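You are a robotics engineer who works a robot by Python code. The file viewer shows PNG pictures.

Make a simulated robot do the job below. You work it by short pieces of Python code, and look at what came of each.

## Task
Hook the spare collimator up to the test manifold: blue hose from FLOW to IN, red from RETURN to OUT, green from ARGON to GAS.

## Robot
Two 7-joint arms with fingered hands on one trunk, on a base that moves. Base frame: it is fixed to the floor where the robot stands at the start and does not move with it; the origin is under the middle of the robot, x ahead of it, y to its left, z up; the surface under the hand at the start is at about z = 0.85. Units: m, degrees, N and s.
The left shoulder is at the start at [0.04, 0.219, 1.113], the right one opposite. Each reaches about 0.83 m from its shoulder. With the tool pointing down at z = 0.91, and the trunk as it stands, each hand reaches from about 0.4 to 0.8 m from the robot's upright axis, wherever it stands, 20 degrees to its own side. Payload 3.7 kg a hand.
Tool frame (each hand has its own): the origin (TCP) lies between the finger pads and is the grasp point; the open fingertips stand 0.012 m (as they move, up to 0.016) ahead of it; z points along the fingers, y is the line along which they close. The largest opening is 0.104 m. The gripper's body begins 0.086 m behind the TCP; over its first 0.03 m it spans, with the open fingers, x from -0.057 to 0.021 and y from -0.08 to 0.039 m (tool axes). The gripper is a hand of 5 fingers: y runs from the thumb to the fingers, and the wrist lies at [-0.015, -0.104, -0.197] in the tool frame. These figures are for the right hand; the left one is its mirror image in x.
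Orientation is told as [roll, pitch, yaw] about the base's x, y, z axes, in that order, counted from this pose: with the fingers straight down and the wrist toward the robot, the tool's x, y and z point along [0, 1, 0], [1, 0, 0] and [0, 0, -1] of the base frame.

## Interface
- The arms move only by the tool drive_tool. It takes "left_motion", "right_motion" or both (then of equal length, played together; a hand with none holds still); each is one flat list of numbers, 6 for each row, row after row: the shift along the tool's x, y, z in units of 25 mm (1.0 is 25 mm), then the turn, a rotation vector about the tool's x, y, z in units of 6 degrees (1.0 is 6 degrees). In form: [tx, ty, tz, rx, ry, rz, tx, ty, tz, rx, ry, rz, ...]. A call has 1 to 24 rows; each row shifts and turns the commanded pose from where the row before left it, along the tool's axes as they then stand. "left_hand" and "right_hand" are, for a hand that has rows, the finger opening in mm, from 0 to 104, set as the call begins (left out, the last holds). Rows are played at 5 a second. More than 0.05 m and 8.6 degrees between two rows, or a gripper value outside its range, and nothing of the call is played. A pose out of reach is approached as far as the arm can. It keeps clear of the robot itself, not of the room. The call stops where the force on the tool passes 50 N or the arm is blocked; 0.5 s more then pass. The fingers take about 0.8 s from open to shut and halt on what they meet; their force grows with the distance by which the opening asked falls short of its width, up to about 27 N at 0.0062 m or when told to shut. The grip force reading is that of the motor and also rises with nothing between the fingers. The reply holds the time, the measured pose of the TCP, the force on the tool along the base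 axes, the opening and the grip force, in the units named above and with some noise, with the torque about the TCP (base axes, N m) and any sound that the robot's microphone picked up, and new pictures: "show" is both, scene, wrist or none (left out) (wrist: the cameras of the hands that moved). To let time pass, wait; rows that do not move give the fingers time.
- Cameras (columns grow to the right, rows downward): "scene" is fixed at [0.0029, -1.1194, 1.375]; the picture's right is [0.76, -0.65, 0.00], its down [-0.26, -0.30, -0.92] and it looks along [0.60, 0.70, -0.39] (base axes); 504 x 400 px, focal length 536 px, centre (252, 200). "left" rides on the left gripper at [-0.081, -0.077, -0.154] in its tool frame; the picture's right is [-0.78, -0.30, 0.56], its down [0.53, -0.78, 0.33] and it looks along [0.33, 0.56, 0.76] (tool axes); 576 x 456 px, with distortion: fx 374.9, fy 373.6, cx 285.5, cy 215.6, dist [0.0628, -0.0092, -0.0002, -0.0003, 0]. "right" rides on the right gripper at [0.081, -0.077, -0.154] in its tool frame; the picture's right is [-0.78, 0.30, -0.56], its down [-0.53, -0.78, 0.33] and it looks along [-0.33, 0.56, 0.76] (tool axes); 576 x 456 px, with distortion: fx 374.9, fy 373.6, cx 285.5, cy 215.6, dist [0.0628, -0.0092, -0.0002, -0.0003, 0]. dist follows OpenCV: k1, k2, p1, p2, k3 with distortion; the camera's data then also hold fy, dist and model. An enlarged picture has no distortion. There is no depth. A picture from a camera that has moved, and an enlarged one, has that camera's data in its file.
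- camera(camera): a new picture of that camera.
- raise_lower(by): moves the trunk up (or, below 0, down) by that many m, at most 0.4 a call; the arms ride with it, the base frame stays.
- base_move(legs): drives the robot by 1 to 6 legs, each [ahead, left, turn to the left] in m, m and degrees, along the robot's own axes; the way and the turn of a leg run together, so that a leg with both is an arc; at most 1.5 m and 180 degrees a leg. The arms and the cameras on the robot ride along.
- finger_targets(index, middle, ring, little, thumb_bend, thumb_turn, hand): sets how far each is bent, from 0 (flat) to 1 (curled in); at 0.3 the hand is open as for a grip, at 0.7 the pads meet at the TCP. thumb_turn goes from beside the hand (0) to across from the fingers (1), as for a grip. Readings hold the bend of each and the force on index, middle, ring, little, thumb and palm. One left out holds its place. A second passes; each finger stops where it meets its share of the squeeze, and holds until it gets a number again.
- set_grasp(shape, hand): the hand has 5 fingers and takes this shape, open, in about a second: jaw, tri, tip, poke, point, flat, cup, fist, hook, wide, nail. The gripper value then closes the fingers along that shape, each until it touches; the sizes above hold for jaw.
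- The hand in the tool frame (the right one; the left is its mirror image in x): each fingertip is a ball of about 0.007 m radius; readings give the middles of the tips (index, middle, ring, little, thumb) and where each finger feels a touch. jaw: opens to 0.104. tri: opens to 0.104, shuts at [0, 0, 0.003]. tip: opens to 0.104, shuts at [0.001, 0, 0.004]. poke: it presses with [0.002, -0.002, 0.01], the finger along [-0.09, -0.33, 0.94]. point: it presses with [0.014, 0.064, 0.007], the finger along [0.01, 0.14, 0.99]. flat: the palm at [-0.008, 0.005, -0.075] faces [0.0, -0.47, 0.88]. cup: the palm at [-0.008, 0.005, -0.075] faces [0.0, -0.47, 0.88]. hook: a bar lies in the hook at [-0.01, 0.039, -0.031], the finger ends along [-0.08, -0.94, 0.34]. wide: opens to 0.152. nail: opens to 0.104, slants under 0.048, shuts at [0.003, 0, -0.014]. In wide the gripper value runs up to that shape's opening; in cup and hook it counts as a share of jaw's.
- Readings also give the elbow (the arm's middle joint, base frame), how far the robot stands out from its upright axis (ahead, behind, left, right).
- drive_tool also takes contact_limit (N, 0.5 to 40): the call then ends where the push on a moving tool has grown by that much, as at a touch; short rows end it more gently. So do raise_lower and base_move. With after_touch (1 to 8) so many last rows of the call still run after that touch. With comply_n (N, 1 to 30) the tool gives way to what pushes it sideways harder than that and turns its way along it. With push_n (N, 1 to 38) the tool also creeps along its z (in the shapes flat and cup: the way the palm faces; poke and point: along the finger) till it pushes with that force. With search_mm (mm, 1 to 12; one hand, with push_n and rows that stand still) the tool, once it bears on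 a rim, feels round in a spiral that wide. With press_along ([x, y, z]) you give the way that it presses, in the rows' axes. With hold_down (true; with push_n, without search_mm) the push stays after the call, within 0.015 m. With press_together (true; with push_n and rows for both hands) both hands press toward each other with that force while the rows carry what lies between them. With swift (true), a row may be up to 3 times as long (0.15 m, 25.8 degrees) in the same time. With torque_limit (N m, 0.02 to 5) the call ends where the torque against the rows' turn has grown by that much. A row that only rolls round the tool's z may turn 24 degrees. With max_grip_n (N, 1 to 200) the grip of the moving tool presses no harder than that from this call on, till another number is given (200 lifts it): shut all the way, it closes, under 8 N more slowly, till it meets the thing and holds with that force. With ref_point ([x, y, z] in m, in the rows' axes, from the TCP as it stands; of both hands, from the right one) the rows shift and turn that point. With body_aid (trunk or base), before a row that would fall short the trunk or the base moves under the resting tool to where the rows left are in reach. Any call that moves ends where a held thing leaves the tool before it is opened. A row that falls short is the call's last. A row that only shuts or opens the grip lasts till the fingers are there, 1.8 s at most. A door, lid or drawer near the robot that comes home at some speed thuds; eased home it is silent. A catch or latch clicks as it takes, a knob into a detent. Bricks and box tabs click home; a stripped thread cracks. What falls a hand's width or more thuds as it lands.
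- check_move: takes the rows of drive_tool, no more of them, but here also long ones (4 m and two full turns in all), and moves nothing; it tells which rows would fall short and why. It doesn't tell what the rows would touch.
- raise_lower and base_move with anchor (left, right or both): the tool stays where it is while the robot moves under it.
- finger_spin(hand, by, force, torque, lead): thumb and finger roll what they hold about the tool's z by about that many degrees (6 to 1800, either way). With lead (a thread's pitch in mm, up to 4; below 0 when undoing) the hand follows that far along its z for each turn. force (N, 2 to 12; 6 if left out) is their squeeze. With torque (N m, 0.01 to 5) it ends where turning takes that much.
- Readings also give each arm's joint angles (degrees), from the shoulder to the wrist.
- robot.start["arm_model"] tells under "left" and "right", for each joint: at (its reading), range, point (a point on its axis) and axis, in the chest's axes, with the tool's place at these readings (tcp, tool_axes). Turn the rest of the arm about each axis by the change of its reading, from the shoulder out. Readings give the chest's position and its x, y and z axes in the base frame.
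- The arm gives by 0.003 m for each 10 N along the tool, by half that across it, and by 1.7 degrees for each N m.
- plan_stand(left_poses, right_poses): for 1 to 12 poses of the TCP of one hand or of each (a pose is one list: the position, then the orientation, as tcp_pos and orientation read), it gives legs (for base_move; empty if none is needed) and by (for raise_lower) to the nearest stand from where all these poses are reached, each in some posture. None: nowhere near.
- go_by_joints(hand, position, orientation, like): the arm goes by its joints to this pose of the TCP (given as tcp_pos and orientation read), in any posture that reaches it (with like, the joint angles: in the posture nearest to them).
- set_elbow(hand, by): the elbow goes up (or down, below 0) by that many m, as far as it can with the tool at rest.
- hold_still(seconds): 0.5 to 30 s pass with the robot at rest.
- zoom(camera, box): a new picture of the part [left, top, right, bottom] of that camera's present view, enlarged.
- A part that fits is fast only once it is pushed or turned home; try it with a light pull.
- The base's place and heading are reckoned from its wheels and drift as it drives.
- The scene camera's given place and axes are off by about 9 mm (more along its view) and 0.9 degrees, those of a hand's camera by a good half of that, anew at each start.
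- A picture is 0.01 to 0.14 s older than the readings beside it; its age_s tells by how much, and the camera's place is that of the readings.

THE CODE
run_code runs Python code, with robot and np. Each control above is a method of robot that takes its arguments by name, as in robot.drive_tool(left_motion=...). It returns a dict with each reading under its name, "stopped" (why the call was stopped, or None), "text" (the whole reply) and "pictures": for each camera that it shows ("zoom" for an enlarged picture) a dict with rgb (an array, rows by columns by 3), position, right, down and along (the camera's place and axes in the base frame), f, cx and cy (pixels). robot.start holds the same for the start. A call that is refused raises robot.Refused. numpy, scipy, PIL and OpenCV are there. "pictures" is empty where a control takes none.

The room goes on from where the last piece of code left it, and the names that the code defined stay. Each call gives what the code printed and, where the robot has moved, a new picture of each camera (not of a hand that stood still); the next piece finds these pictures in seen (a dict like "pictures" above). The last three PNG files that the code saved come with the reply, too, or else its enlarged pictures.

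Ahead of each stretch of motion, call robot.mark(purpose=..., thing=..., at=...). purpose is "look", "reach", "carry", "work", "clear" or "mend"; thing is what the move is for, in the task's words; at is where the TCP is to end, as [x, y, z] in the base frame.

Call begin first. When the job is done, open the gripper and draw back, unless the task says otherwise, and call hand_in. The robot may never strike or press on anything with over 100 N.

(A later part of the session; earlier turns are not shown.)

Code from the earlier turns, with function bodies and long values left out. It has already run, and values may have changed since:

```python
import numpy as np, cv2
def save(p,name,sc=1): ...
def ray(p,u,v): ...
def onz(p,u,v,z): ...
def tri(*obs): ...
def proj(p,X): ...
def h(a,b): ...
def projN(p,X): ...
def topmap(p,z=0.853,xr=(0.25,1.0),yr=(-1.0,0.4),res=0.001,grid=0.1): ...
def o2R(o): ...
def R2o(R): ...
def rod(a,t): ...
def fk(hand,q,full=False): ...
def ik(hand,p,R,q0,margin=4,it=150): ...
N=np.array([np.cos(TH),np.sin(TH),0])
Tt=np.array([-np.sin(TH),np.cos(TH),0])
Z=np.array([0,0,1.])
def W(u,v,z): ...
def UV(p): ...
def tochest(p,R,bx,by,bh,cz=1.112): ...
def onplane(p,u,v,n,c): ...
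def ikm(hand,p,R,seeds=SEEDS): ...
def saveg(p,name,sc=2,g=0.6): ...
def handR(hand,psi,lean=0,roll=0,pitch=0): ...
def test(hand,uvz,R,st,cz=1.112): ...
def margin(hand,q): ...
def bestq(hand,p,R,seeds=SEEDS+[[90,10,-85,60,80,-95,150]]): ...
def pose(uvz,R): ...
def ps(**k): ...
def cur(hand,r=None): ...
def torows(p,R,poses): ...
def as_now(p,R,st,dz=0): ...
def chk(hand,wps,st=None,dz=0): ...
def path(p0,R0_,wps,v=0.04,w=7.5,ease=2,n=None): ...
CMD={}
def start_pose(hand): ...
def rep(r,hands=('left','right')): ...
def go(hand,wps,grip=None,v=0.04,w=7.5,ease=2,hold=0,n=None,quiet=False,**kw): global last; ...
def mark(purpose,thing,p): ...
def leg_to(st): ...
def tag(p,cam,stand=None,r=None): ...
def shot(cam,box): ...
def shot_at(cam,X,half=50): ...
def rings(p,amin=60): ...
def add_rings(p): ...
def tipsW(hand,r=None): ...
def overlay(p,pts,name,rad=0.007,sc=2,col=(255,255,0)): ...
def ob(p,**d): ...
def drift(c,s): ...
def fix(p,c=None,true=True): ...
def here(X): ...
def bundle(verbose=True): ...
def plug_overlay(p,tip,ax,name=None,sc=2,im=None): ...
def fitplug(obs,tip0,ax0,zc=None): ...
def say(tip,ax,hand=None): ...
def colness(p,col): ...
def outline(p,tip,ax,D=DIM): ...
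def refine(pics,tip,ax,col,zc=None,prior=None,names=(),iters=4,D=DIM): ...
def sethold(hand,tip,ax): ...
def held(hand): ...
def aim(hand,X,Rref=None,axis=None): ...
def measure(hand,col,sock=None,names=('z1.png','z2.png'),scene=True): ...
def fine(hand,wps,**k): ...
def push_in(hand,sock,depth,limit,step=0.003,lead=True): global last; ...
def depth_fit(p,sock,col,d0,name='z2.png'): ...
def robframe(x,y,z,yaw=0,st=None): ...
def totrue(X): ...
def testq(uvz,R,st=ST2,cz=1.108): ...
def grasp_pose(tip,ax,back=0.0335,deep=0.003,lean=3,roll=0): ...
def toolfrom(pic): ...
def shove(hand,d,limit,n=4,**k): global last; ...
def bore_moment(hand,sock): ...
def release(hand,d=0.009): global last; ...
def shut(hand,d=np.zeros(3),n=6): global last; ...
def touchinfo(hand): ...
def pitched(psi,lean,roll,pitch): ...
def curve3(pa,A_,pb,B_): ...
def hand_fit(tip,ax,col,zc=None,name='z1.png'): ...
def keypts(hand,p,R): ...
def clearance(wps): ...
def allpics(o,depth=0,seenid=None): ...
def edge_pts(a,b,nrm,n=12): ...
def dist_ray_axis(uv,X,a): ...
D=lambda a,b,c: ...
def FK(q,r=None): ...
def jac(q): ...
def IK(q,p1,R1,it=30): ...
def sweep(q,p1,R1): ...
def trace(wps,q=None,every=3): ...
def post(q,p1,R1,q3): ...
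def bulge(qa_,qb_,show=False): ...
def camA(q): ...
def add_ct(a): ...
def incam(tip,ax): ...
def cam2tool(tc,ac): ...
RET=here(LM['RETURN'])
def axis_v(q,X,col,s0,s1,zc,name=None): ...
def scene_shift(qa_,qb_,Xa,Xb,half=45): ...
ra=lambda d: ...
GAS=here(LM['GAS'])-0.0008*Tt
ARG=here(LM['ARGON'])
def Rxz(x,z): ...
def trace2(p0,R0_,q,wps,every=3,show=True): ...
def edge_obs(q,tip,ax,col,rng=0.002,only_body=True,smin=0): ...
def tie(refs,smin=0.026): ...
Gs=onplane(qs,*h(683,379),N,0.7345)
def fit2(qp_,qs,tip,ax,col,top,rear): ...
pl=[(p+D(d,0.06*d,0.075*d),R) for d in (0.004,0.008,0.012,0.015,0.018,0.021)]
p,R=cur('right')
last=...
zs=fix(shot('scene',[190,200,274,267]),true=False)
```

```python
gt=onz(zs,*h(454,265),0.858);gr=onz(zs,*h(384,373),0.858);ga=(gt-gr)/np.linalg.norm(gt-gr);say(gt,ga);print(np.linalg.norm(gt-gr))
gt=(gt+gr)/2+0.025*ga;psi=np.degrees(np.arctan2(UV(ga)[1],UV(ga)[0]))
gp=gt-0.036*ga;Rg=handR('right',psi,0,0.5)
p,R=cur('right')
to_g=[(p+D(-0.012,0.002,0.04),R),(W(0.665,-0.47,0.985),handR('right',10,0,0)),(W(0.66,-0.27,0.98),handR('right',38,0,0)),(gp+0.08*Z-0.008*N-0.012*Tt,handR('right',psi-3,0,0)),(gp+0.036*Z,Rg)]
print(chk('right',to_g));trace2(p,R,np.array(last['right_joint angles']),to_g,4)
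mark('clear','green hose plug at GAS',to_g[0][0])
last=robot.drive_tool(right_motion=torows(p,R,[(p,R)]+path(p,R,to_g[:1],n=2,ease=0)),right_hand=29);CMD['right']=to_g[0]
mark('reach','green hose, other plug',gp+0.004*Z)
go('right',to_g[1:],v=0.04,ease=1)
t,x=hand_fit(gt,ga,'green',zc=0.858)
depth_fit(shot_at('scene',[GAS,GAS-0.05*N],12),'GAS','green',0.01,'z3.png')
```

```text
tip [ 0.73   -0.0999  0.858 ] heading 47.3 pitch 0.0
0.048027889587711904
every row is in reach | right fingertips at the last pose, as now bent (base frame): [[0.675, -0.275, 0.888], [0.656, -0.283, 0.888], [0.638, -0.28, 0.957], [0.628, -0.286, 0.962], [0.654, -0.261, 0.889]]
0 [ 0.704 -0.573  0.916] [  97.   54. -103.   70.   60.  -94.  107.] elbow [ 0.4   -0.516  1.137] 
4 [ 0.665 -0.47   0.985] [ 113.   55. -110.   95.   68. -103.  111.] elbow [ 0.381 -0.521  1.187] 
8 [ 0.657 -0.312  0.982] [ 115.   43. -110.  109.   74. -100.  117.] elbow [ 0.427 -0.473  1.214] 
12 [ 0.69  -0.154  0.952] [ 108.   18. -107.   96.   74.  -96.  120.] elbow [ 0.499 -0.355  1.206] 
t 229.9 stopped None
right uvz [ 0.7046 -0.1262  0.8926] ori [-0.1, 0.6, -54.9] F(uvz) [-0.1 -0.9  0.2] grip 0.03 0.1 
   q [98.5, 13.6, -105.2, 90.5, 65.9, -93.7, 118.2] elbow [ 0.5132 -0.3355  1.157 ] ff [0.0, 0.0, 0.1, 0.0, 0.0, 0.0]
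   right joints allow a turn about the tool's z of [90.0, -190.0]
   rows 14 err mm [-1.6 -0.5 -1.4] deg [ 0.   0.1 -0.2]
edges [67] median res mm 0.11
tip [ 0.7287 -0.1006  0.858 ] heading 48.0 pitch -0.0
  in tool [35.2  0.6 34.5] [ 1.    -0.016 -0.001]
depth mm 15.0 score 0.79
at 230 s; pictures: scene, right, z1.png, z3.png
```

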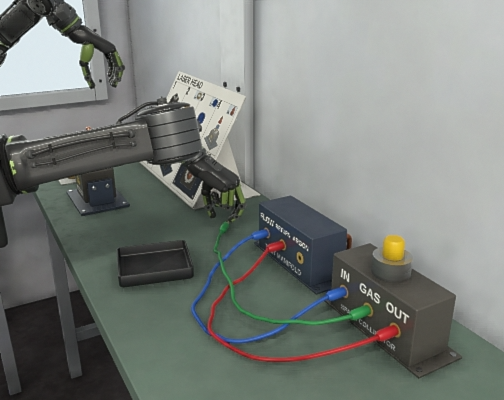

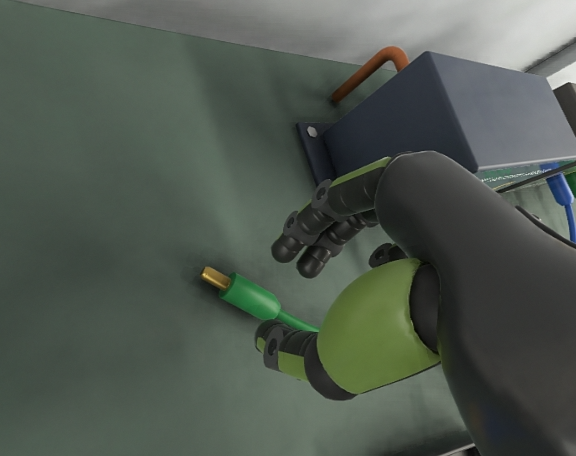

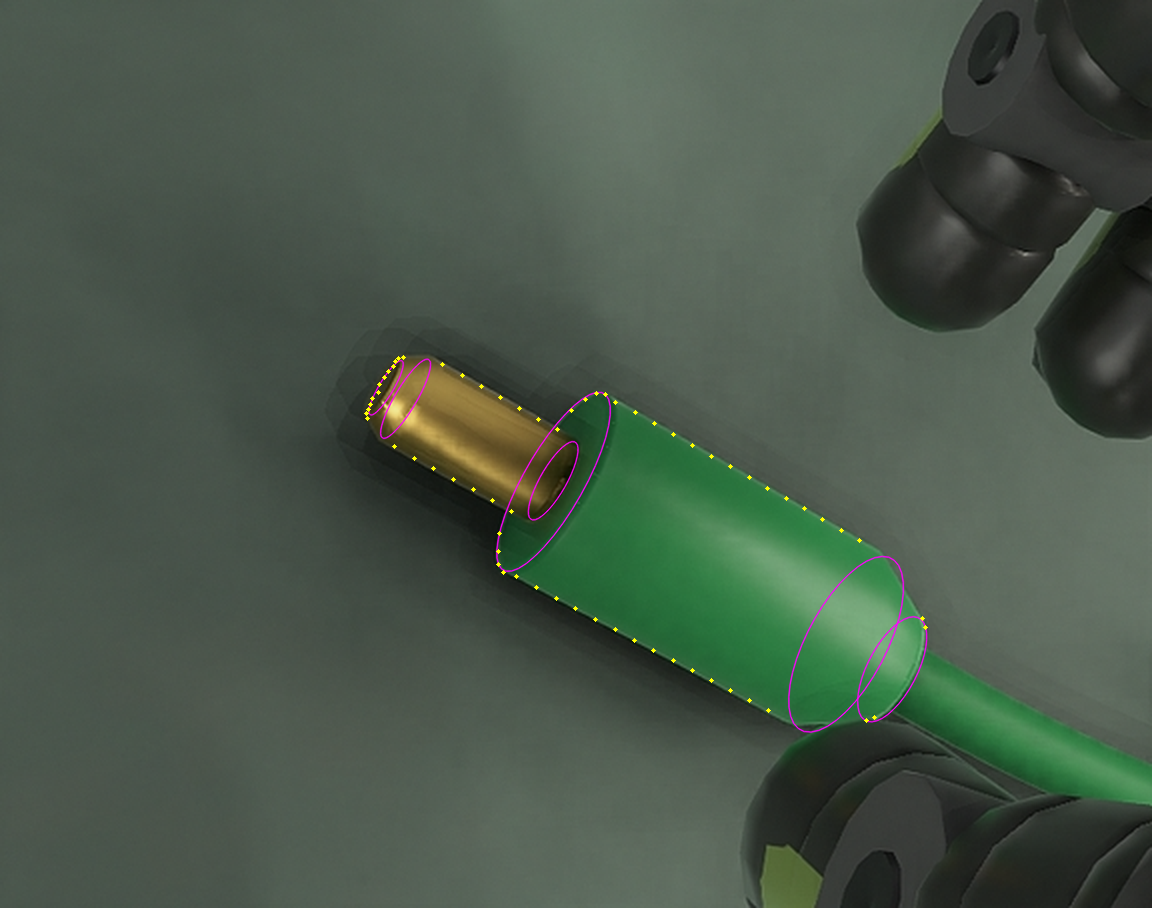

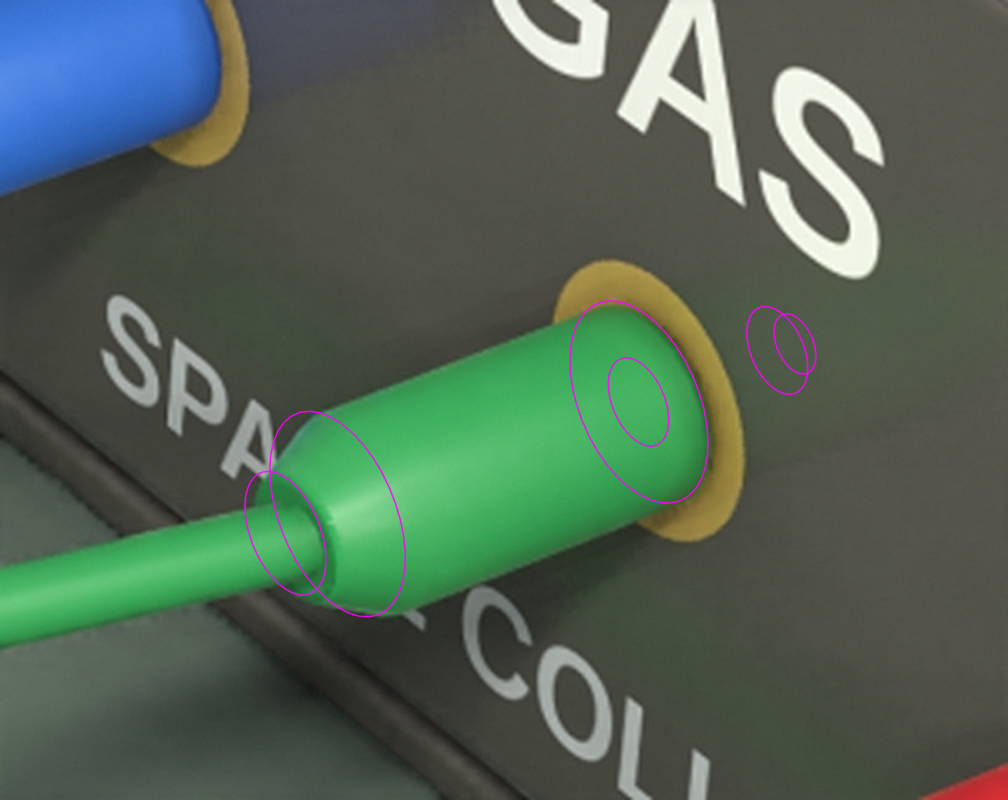

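```python
gp=t-0.0405*x;Rg=handR('right',48,0,0.5)
go('right',[(gp+0.012*Z,Rg),(gp+0.000*Z,Rg)],v=0.007,ease=1,contact_limit=3.5)
p,R=cur('right')
if last['stopped'] and p[2]<0.866:
    pl=[(p+D(0,0,d),R) for d in (-0.0005,-0.001,-0.0018,-0.0018,-0.0018,-0.0018,-0.0018)]
    last=robot.drive_tool(right_motion=torows(p,R,pl),right_hand=0,max_grip_n=14);CMD.pop('right',None);rep(last,('right',));print(last['right_fingertips'])
    t,x=hand_fit(t,x,'green',zc=0.858);sethold('right',t,x);C0=incam(t,x);print(cam2tool(*C0))
```

```text
t 232.2 stopped stopped in row 7 (right hand): the force on the tool changed by as much as was asked; the commanded pose now lies on the row's line, as far along as the tool got
right uvz [ 0.6993 -0.132   0.8623] ori [-0.2, 0.4, -53.9] F(uvz) [ 0.5 -0.5  2.1] grip 0.03 0.1 
   q [96.3, 14.3, -107.9, 92.1, 63.4, -91.1, 120.0] elbow [ 0.5151 -0.3382  1.1432] ff [0.8, 0.0, 0.0, 0.0, 0.1, 0.0]
   right_touch [[0.0119, 0.0217, 0.0115], None, None, None, None]
   right joints allow a turn about the tool's z of [100.0, -200.0]
   stopped in row 7 (right hand) the force on the tool changed by as much as was asked; the commanded pose now lies on the row's line, as far along as the tool got
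   rows 7 err mm [-2.3 -1.3  4.3] deg [-0.2  0.1  0.1]
t 234.5 stopped None
right uvz [ 0.6989 -0.1311  0.8634] ori [-0.1, 0.3, -53.9] F(uvz) [ 1.  -1.1  4.5] grip 0.0074 14.3 
   q [96.2, 14.2, -107.9, 92.1, 63.2, -91.2, 120.2] elbow [ 0.5136 -0.337   1.1437] ff [12.2, 3.6, 0.1, 0.0, 13.7, 0.0]
   left_mean force [0.13, 0.07, -0.02]
   right_mean force [0.03, -0.46, 4.77]
   right_touch [[0.0071, 0.0077, 0.0072], [-0.0057, 0.0043, 0.0029], None, None, [0.0002, -0.0096, 0.0027]]
   right joints allow a turn about the tool's z of [100.0, -200.0]
[[0.009, 0.01, 0.0038], [-0.01, 0.0082, 0.0036], [-0.0242, -0.0071, -0.0629], [-0.0361, -0.0071, -0.0691], [-0.0001, -0.015, 0.0027]]
edges [64] median res mm 0.08
tip [ 0.7232 -0.0953  0.858 ] heading 54.2 pitch -0.0
  in tool [42.8 -5.7  5.4] [ 0.994 -0.106 -0.001]
(array([ 0.0428, -0.0058,  0.0042]), array([ 0.9941, -0.1084,  0.    ]))
at 235 s; pictures: scene, right, z1.png
```

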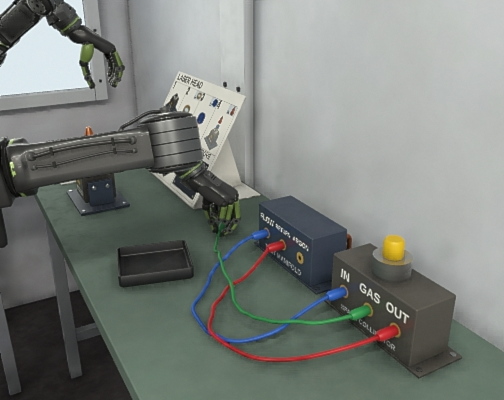

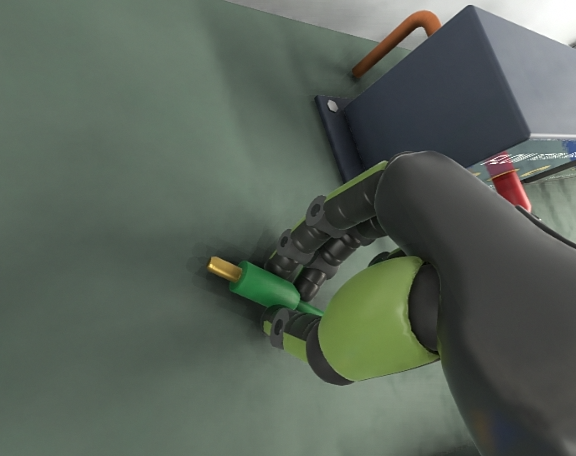

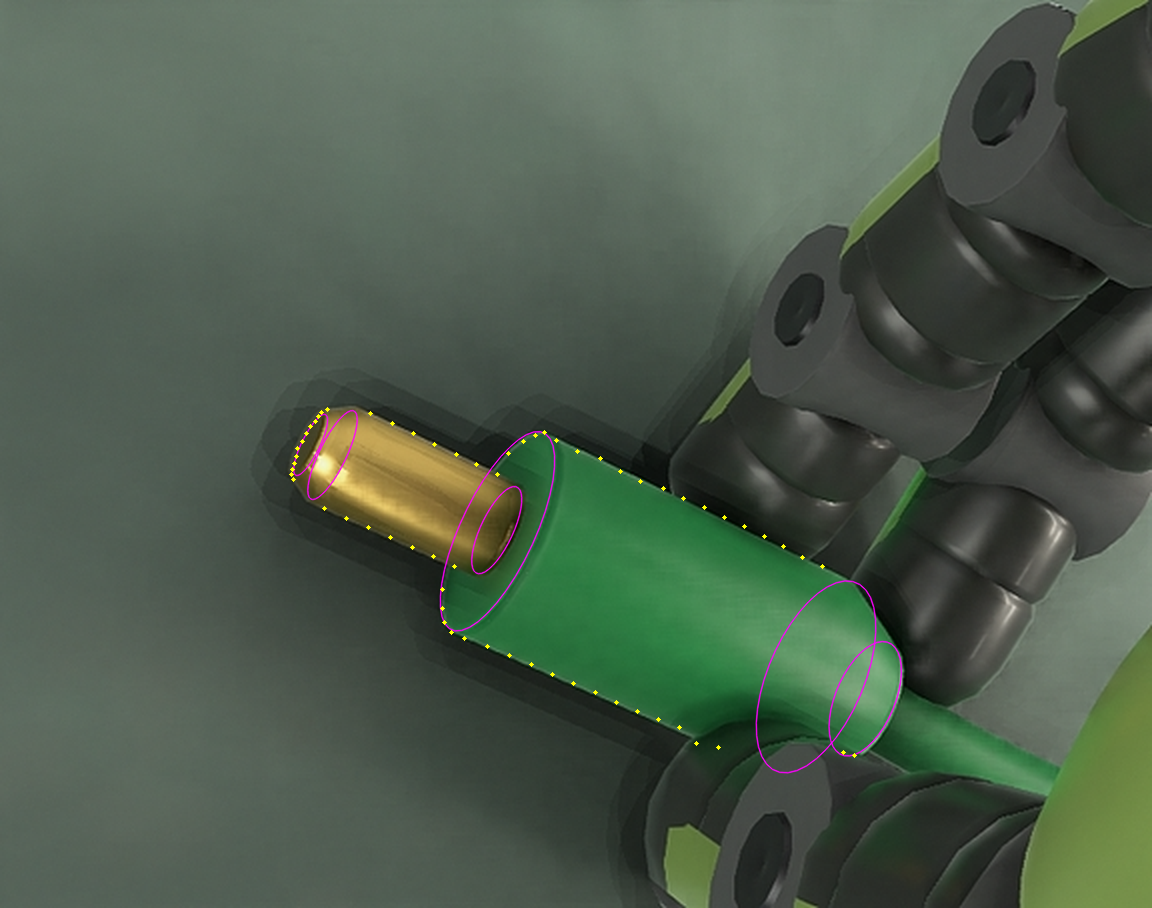

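```python
pre=aim('right',ARG-0.046*N+0.004*Z,handR('right',-6,0,0))
p,R=cur('right')
wps=[(p+D(-0.008,-0.006,0.035),R),(W(0.665,-0.19,0.945),handR('right',36,0,0)),(W(0.648,-0.29,0.96),handR('right',14,0,0)),(W(0.644,-0.365,0.94),handR('right',-2,0,0)),pre]
print(UV(pre[0]),chk('right',wps))
mark('carry','green hose plug to ARGON',aim('right',ARG,pre[1])[0])
go('right',wps[:1],v=0.018,ease=0,quiet=True);print(last['right_fingertips'],last['right_finger forces'],last['right_touch'])
if last['right_finger forces'][4]>8 and last['right_finger forces'][1]>1.5:
    go('right',wps[1:],v=0.025,ease=1)
    print(last['right_fingertips'])
save(shot('scene',[170,150,420,390]),'s.png',2)
```

```text
[ 0.6462 -0.386   0.9101] every row is in reach | right fingertips at the last pose, as now bent (base frame): [[0.557, -0.524, 0.901], [0.54, -0.516, 0.901], [0.53, -0.497, 0.969], [0.519, -0.494, 0.975], [0.556, -0.497, 0.902]]
[[0.009, 0.01, 0.0038], [-0.0076, 0.0078, 0.0034], [-0.0241, -0.0052, -0.0654], [-0.0366, -0.0055, -0.071], [-0.0001, -0.015, 0.0027]] [6.8, 6.6, 0.1, 0.0, 13.9, 0.1] [[0.0082, 0.0051, 0.0043], [-0.0055, 0.0049, 0.0037], None, None, [0.0016, -0.0104, 0.0027]]
t 239.3 stopped None
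right uvz [ 0.6457 -0.386   0.9067] ori [-0.2, -0.1, -107.9] F(uvz) [ 0.3 -0.3  0.3] grip 0.0065 13.7 
   q [110.5, 41.1, -121.3, 97.0, 82.2, -101.6, 144.4] elbow [ 0.4368 -0.4704  1.1944] ff [6.9, 6.3, 0.0, 0.0, 13.7, 0.1]
   right_touch [[0.0077, 0.0046, 0.0039], [-0.0057, 0.0033, 0.0036], None, None, [0.0005, -0.0102, 0.0031]]
   right joints allow a turn about the tool's z of [50.0, -290.0]
   rows 13 err mm [-0.5 -0.  -3.4] deg [-0.   0.2  0.2]
[[0.009, 0.01, 0.0038], [-0.0076, 0.0078, 0.0034], [-0.0241, -0.0052, -0.0654], [-0.0366, -0.0055, -0.071], [-0.0001, -0.015, 0.0027]]
at 239 s; pictures: scene, right, s.png
```

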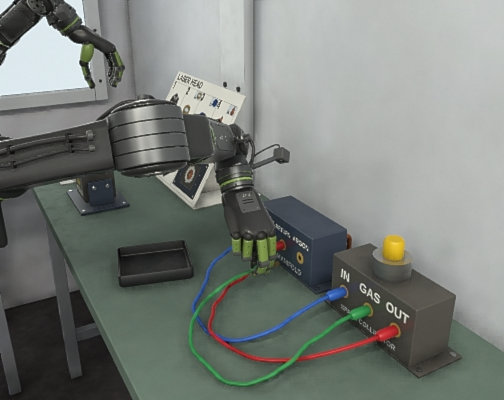

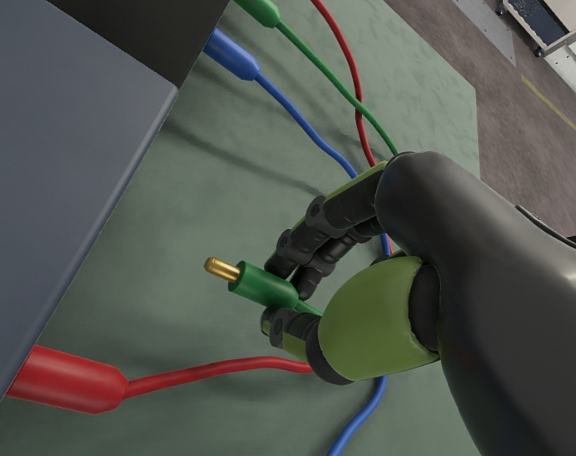

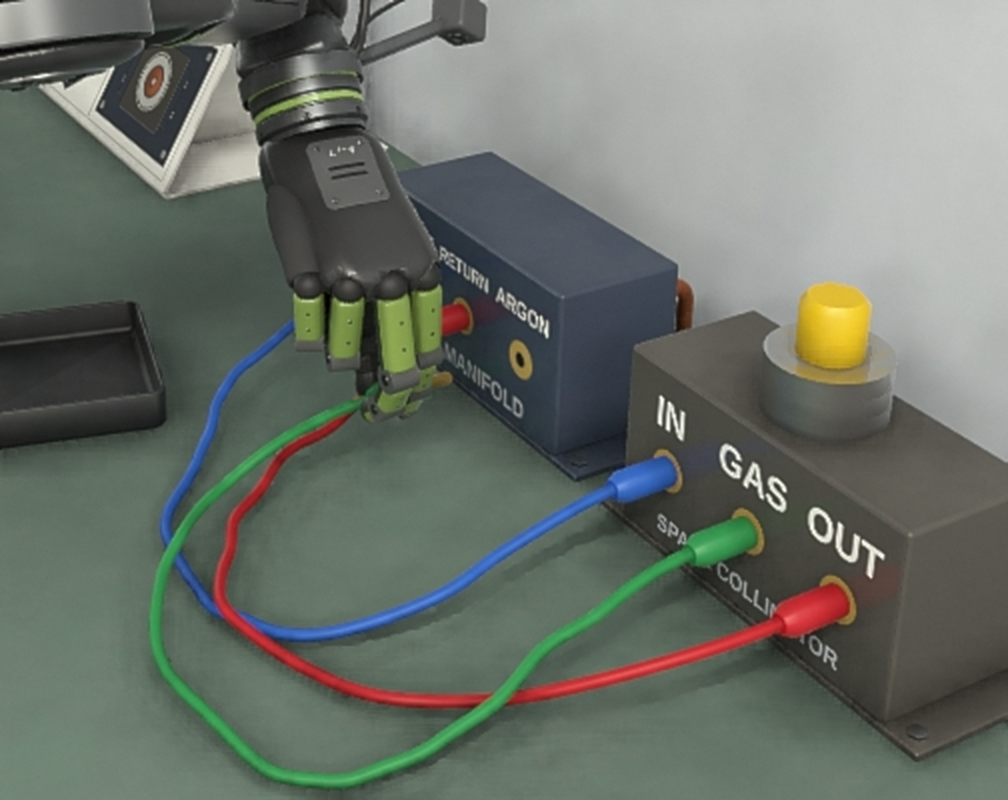

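```python
tip,ax=held('right')
qp=fix(shot_at('right',[tip+0.012*ax,tip-0.06*ax],30),true=False)
qs=fix(shot_at('scene',[ARG+0.02*N,tip-0.06*ax],14),true=False)
g=colness(qs,'gold');u=proj(qs,ARG);yy,xx=np.mgrid[:g.shape[0],:g.shape[1]];m=((g>0.5)&(np.hypot(xx-u[0],yy-u[1])<50)).astype('u1')
el=cv2.fitEllipse(max(cv2.findContours(m,cv2.RETR_EXTERNAL,cv2.CHAIN_APPROX_NONE)[0],key=len));print(el)
As=onplane(qs,*el[0],N,0.7348);print('ARGON by scene',UV(As),UV(ARG))
d=tie([(As+0.06*Tt,'red'),(Gs+0.06*Tt,'blue')])
qp_=dict(qp,position=qp['position']+d)
tc=qp_['position']+camA(qp)@C0[0];ac=camA(qp)@C0[1];say(tc,ac)
t1,a1=refine([qp_],tc,ac,'green');say(t1,a1)
t2,a2=refine([qp_,qs],tc,ac,'green',names=('z1.png','z2.png'));say(t2,a2,'right');print('tip - socket',(UV(t2-As)*1000).round(1))
```

```text
((343.21978759765625, 199.2390899658203), (34.10756301879883, 68.55667114257812), 163.3103790283203)
ARGON by scene [ 0.7348 -0.3852  0.9012] [ 0.7354 -0.3848  0.9007]
tie 43 [-0.9 -1.4 -0.8]
tip [ 0.6871 -0.3858  0.9009] heading 0.2 pitch -0.2
edges [61] median res mm 0.06
tip [ 0.6867 -0.387   0.8959] heading -0.6 pitch -5.1
edges [62, 23] median res mm 0.16
tip [ 0.6887 -0.3844  0.9029] heading 0.7 pitch -1.0
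  in tool [42.6 -6.   3.6] [ 0.993 -0.116  0.014]
tip - socket [-46.1   0.8   1.7]
at 239 s; pictures: z1.png, z2.png
```

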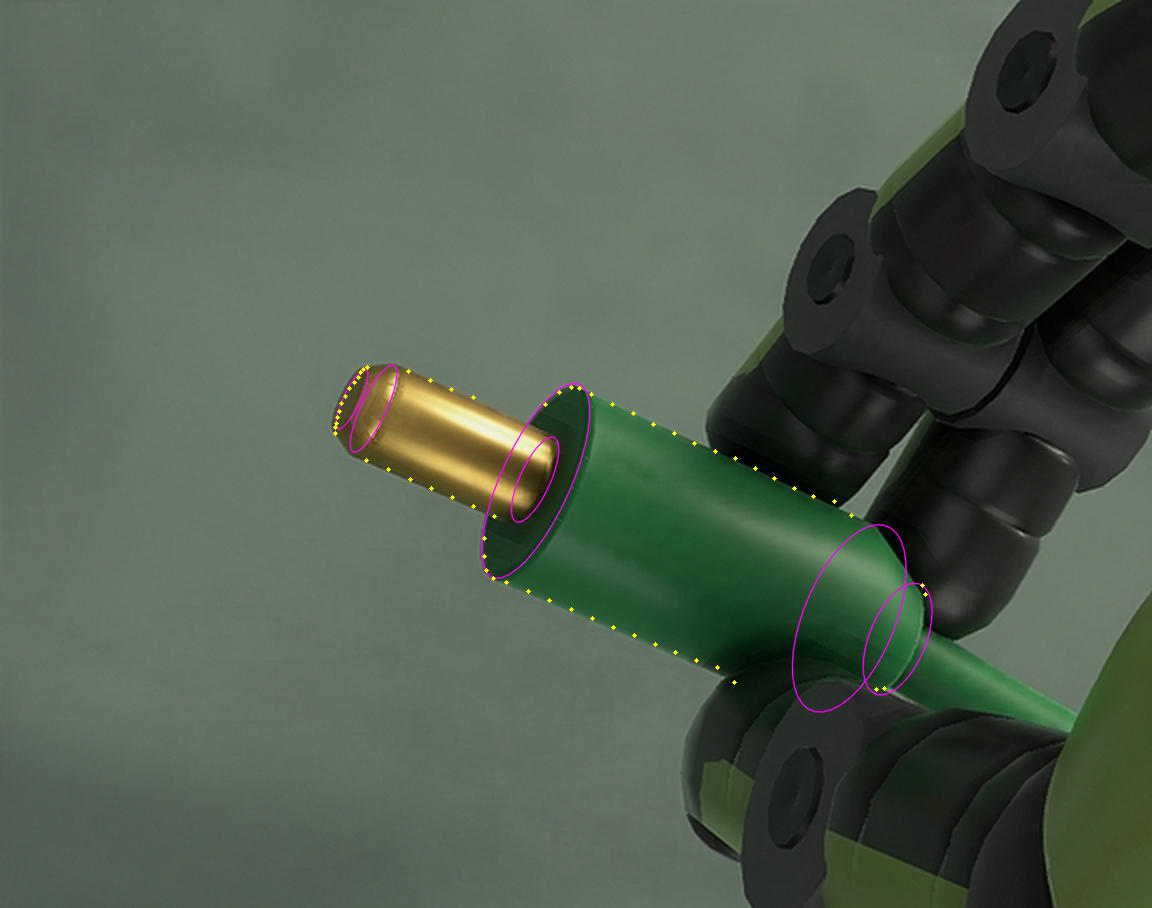

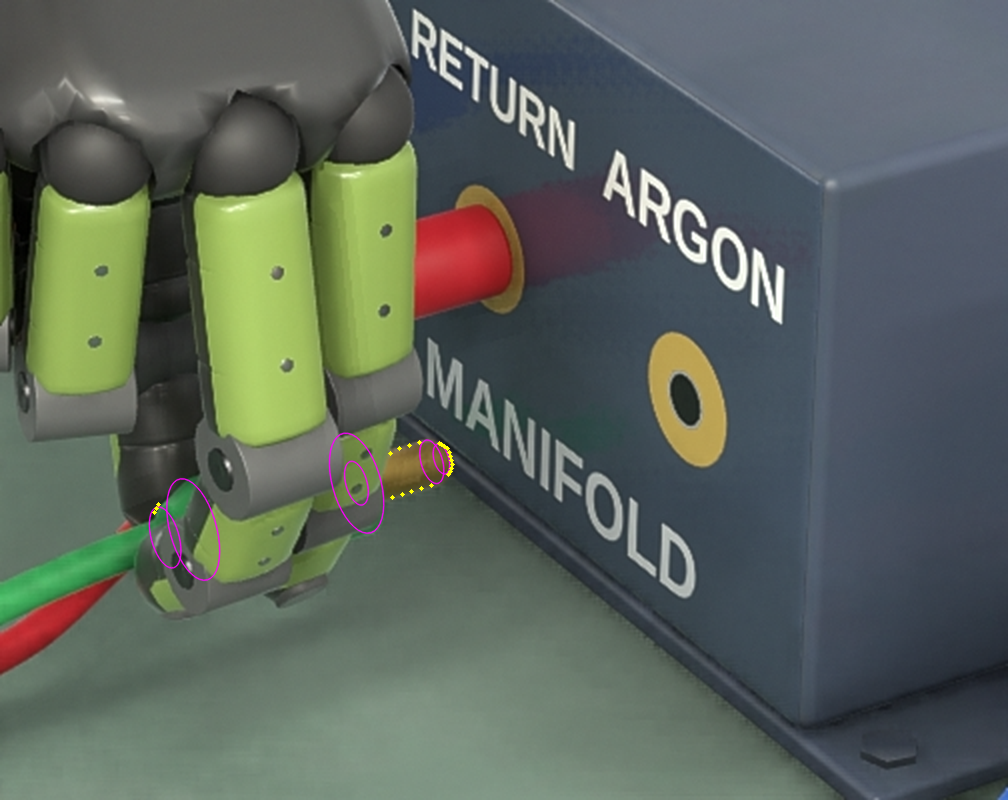

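```python
p,R=cur('right')
mark('work','green hose plug into ARGON',p+D(0.062,-0.0006,-0.0015))
pl=[(p+D(a,b*-0.0006,b*-0.0015),R) for a,b in ((0.009,0.3),(0.020,0.7),(0.031,1),(0.039,1),(0.044,1),(0.048,1),(0.052,1),(0.056,1))]
last=robot.drive_tool(right_motion=torows(p,R,pl),contact_limit=5);CMD.pop('right',None);rep(last,('right',))
print((UV(cur('right')[0]-p)*1000).round(1),last['right_fingertips']);bore_moment('right','ARGON')
qs3=fix(shot_at('scene',[As+0.02*N,As-0.06*N],14),true=False);plug_overlay(qs3,As+0.007*N,N,'z2.png')
print(scene_shift(qs,qs3,t2-0.04*a2,As+0.007*N-0.04*N,35))
```

```text
t 242.1 stopped stopped in row 7 (right hand): the force on the tool changed by as much as was asked; the commanded pose now lies on the row's line, as far along as the tool got
right uvz [ 0.6906 -0.3853  0.9068] ori [-0.2, -0.1, -107.9] F(uvz) [-0.4  0.  -1.3] grip 0.0063 14.2 
   q [108.1, 35.0, -120.9, 83.8, 82.4, -99.6, 137.5] elbow [ 0.4577 -0.4425  1.1888] ff [7.0, 7.2, 0.0, 0.0, 13.9, 0.0]
   right_touch [[0.0083, 0.005, 0.0039], [-0.0052, 0.0039, 0.0032], None, None, [0.0004, -0.0101, 0.003]]
   right joints allow a turn about the tool's z of [70.0, -240.0]
   stopped in row 7 (right hand) the force on the tool changed by as much as was asked; the commanded pose now lies on the row's line, as far along as the tool got
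[44.9  0.7  0.1] [[0.009, 0.01, 0.0038], [-0.0076, 0.0078, 0.0034], [-0.0241, -0.0052, -0.0654], [-0.0366, -0.0055, -0.071], [-0.0001, -0.015, 0.0027]]
F [-0.4  0.  -1.3] moment at bore [ 0.016 -0.044 -0.031]
(array([-3.9835, -1.1716]), np.float32(0.927879))
at 242 s; pictures: scene, right, z2.png
```

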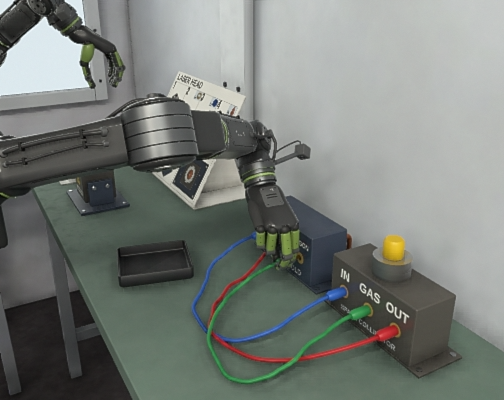

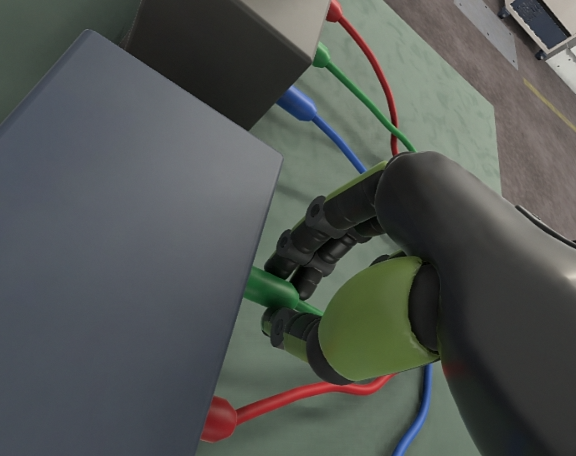

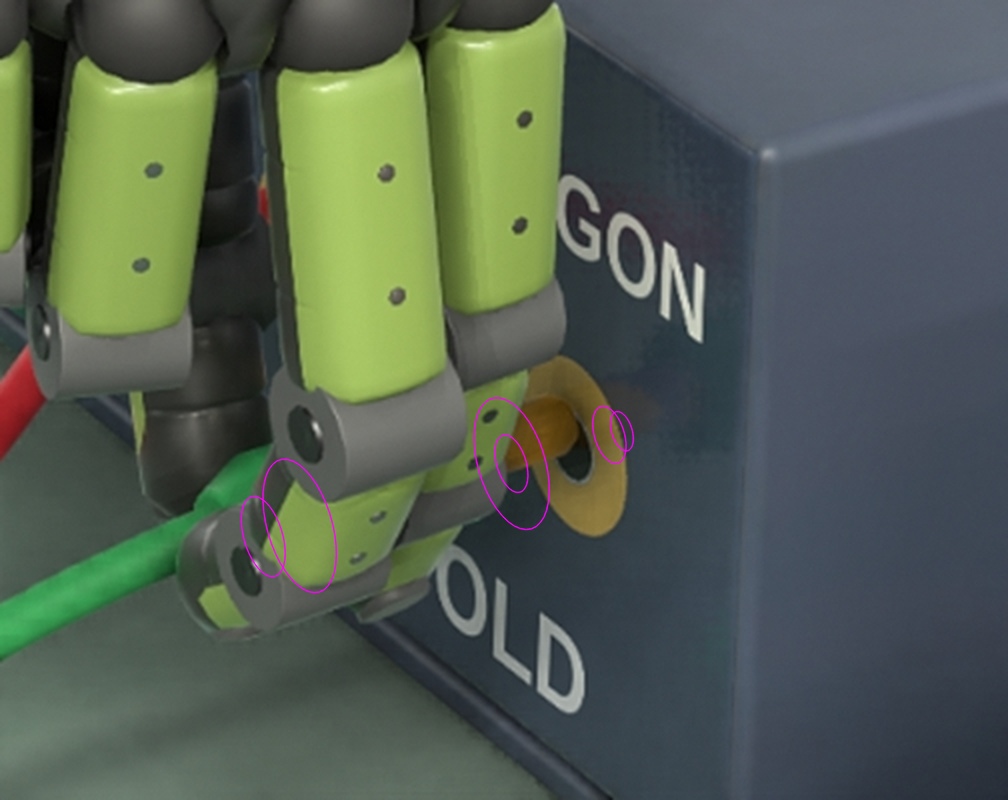

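```python
tcam=(camA(qp_).T@(t2-qp_['position']),camA(qp_).T@a2)
qp2=fix(shot_at('right',[As,As-0.06*N],30),true=False)
vR=axis_v(fix(shot_at('right',[RET-0.02*N,RET-0.04*N],30),true=False),RET,'red',0.02,0.026,0.9012)
d2=tie([(As+0.06*Tt,'red'),(Gs+0.06*Tt,'blue')],smin=0.036)
tc=qp2['position']+d2+camA(qp2)@tcam[0];ac=camA(qp2)@tcam[1];print('by hand camera',(UV(tc-As)*1000).round(1))
sh=scene_shift(qs,qs3,t2-0.04*a2,tc-0.04*ac,35);print(sh)
qz=fix(shot_at('scene',[As],25),true=False);plug_overlay(qz,tc,ac,'z2.png');None
```

```text
edges 4 4 radius 0.0079 v -0.3235
tie 17 [ 0.4 -1.4 -0.7]
by hand camera [0.5 1.3 1.4]
(array([ 1.8685, -0.7007]), np.float32(0.9293225))
at 242 s; pictures: z2.png
```

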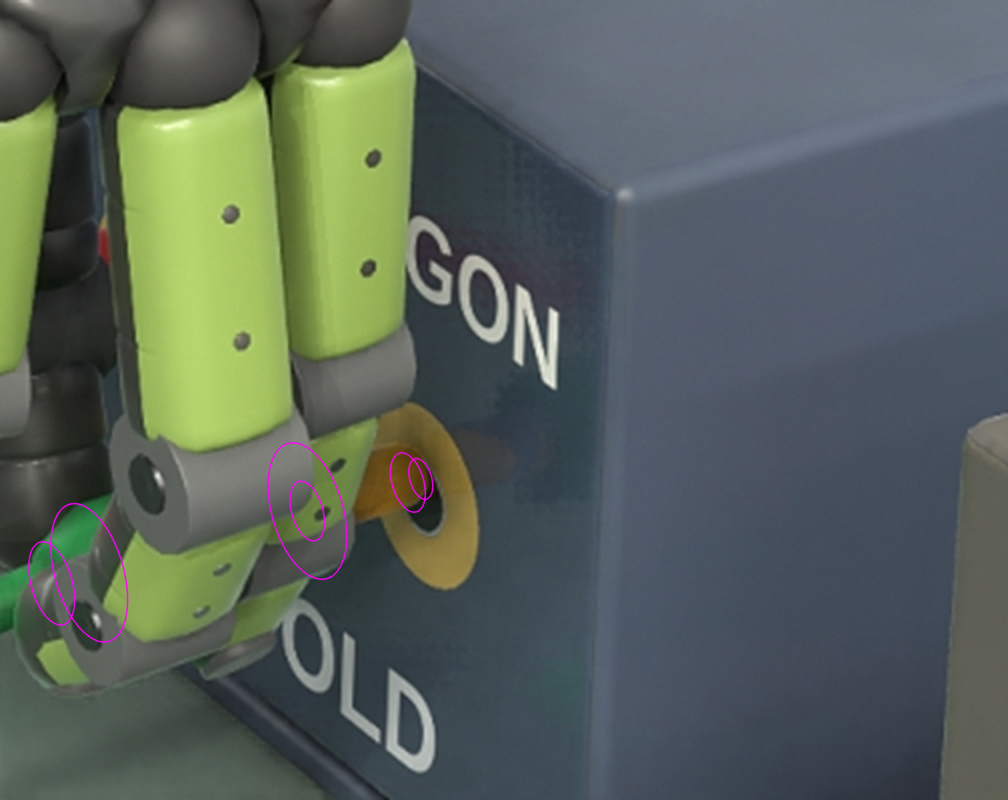

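```python
p,R=cur('right')
pl=[(p+D(a,-0.0012,-0.0025),R) for a in (-0.001,0.001,0.004,0.007,0.010)]
last=robot.drive_tool(right_motion=torows(p,R,pl),contact_limit=6);CMD.pop('right',None);rep(last,('right',))
print((UV(cur('right')[0]-p)*1000).round(1),last['right_fingertips']);bore_moment('right','ARGON')
qs3=fix(shot_at('scene',[As+0.02*N,As-0.06*N],14),true=False);plug_overlay(qs3,As+0.007*N,N,'z2.png');None
```

```text
t 243.5 stopped stopped in row 5 (right hand): the force on the tool changed by as much as was asked; the commanded pose now lies on the row's line, as far along as the tool got
right uvz [ 0.6922 -0.3877  0.9033] ori [-0.3, -0.1, -108.0] F(uvz) [-4.6 -0.5  0. ] grip 0.0045 14.1 
   q [107.4, 35.0, -120.8, 83.1, 82.0, -99.4, 137.2] elbow [ 0.4606 -0.4452  1.1861] ff [7.7, 8.5, 0.1, 0.1, 15.1, 0.0]
   right_touch [[0.0076, 0.005, 0.0046], [-0.0055, 0.0043, 0.0048], None, None, [-0.0014, -0.0087, 0.0024]]
   right joints allow a turn about the tool's z of [70.0, -240.0]
   stopped in row 5 (right hand) the force on the tool changed by as much as was asked; the commanded pose now lies on the row's line, as far along as the tool got
[ 1.6 -2.4 -3.5] [[0.0087, 0.0093, 0.0047], [-0.0069, 0.009, 0.0054], [-0.0263, -0.0045, -0.0657], [-0.0366, -0.0055, -0.071], [-0.0026, -0.0139, 0.0021]]
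F [-4.6 -0.5  0. ] moment at bore [-0.015  0.015  0.029]
at 244 s; pictures: scene, right, z2.png
```

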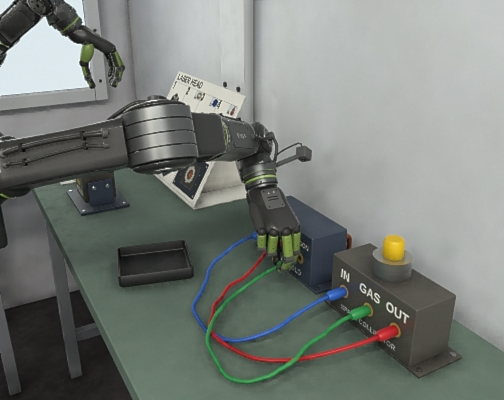

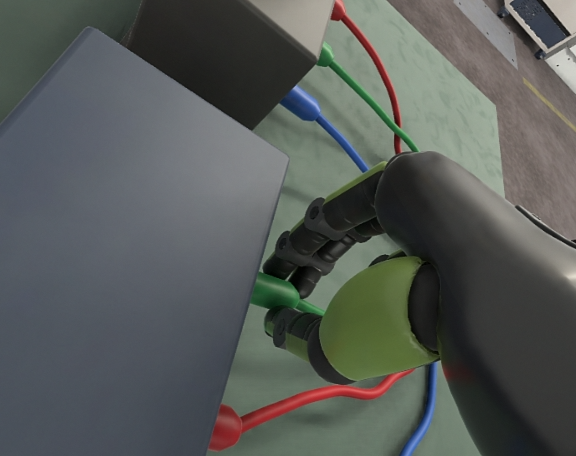

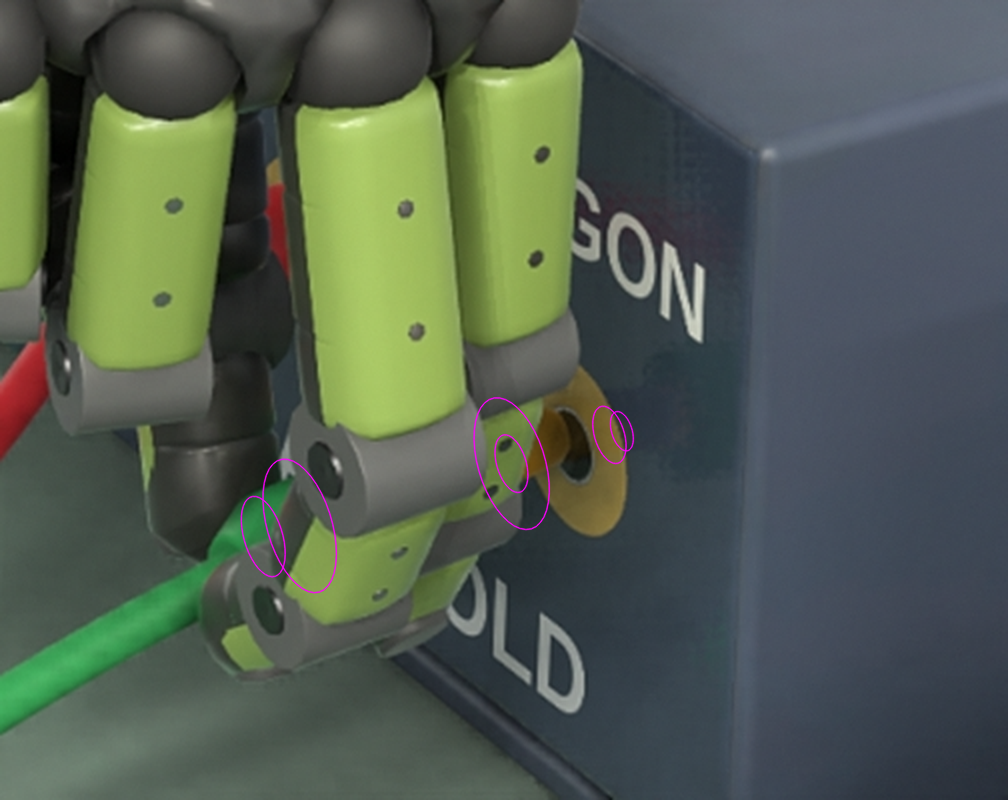

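```python
save(shot_at('scene',[As],12),'z3.png',2)
qp2=fix(shot_at('right',[As,As-0.06*N],30),true=False)
tc=qp2['position']+camA(qp2)@tcam[0];ac=camA(qp2)@tcam[1];say(tc,ac)
tn,an=refine([qp2],tc+0.004*Tt,rod(Z,np.radians(7))@ac,'green',zc=tc[2],names=('z1.png',));say(tn,an,'right')
```

```text
tip [ 0.7361 -0.3847  0.8991] heading 0.7 pitch -1.0
edges [20] median res mm 0.21
tip [ 0.7349 -0.3804  0.8991] heading 6.6 pitch 0.0
  in tool [ 41.6 -11.8   3.9] [ 0.976 -0.219 -0.006]
at 244 s; pictures: z3.png, z1.png
```

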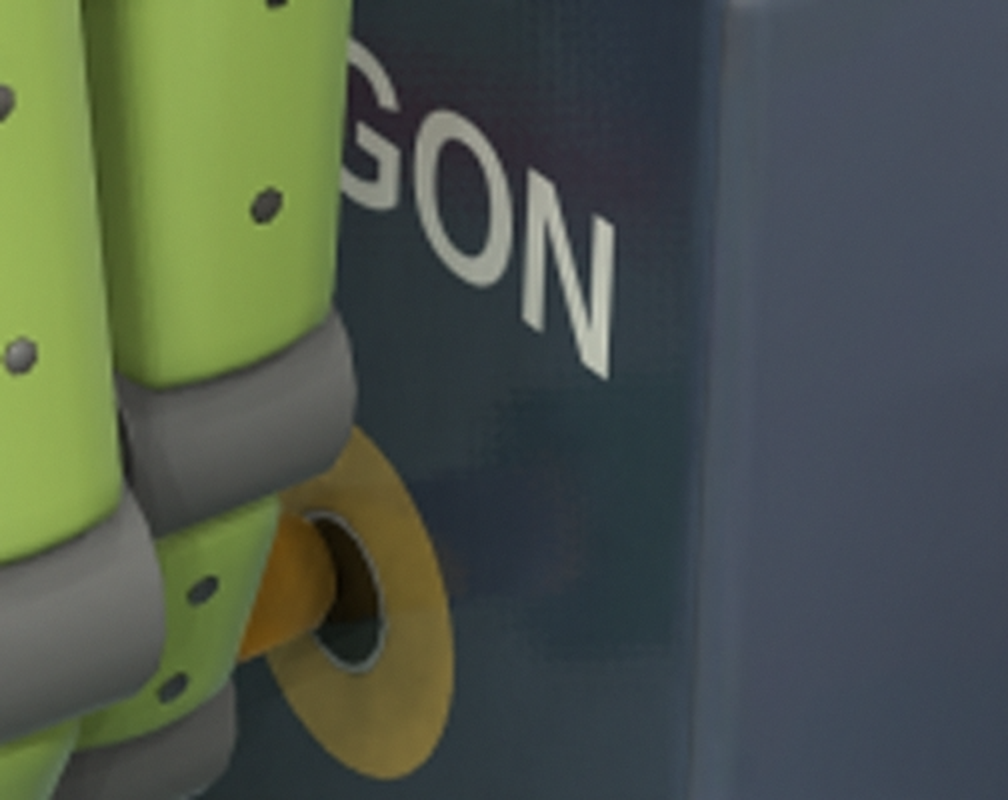

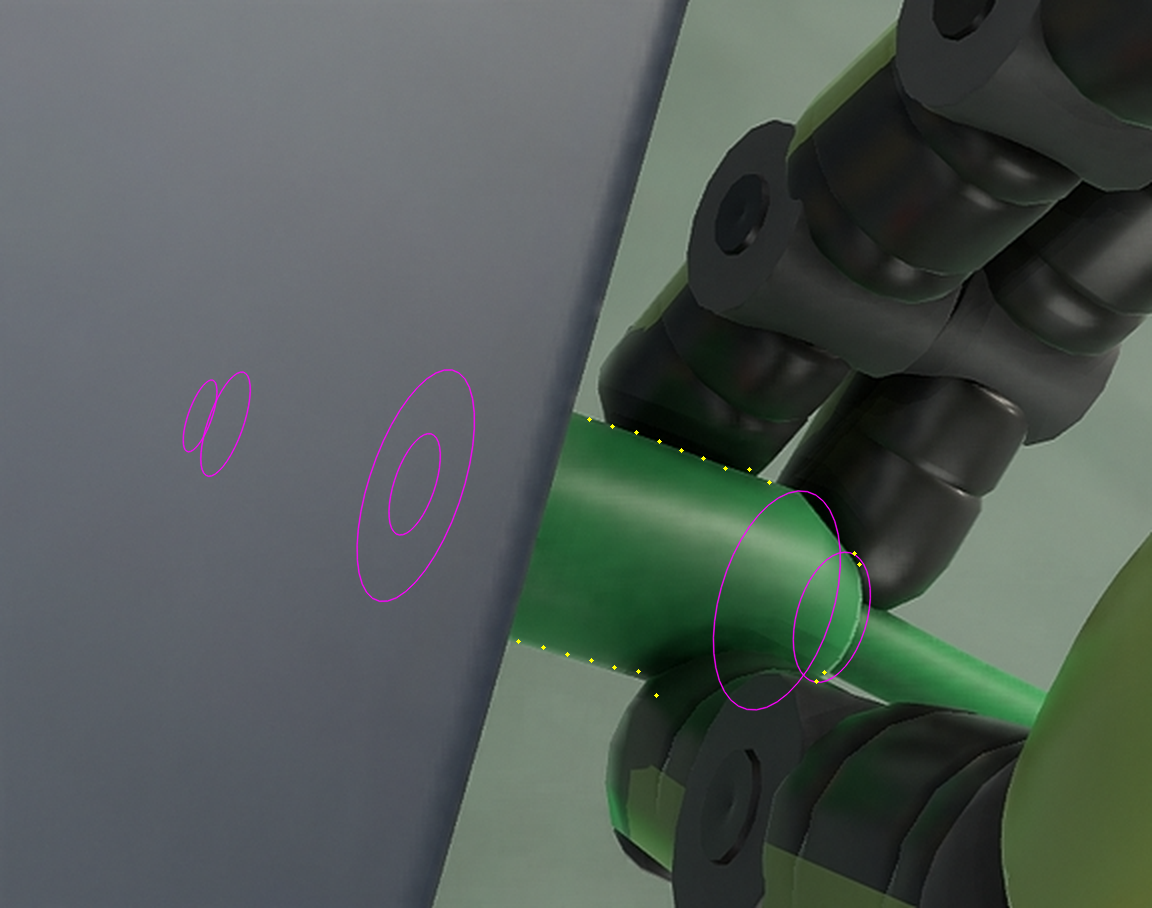

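```python
p,R=cur('right')
mark('mend','green hose plug at ARGON',p-0.004*N)
pl=[(p+D(-0.004,0,0),R),(p+D(-0.006,0,0.0005),rod(Z,np.radians(-2))@R),(p+D(-0.006,0,0.001),rod(Z,np.radians(-4.5))@R)]
last=robot.drive_tool(right_motion=torows(p,R,pl));CMD.pop('right',None);rep(last,('right',));print(last['right_fingertips'])
qp2=fix(shot_at('right',[As,As-0.06*N],30),true=False)
d2=tie([(As+0.06*Tt,'red'),(Gs+0.06*Tt,'blue')],smin=0.034);qp2=dict(qp2,position=qp2['position']+d2)
qz=fix(shot_at('scene',[As,As-0.02*N],22),true=False)
t3,a3=refine([qp2,qz],As-0.003*N+0.001*Tt,rod(Z,np.radians(2))@N,'green',names=('z1.png','z2.png'));say(t3,a3,'right');print((UV(t3-As)*1000).round(1))
```

```text
t 245.0 stopped None
right uvz [ 0.687  -0.3871  0.9056] ori [-0.2, 0.1, -112.8] F(uvz) [-0.3 -0.3 -0.6] grip 0.0044 9.7 
   q [107.2, 35.0, -120.0, 82.5, 83.9, -101.6, 140.8] elbow [ 0.459  -0.4425  1.1866] ff [5.8, 3.8, 0.1, 0.1, 11.4, 0.1]
   right_touch [[0.0078, 0.0054, 0.0042], [-0.0052, 0.0047, 0.0045], None, None, [0.0001, -0.0085, 0.0041]]
   right joints allow a turn about the tool's z of [60.0, -270.0]
[[0.0087, 0.0093, 0.0047], [-0.0096, 0.0084, 0.0053], [-0.0263, -0.0045, -0.0657], [-0.0366, -0.0055, -0.071], [-0.0026, -0.0139, 0.0021]]
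tie 19 [-1.8 -1.8 -1.7]
edges [26, 22] median res mm 0.09
tip [ 0.7309 -0.3852  0.9028] heading 1.9 pitch 0.7
  in tool [ 42.7 -10.2   2.6] [ 0.975 -0.22  -0.015]
[-3.9  0.1  1.7]
at 245 s; pictures: scene, right, z1.png, z2.png
```

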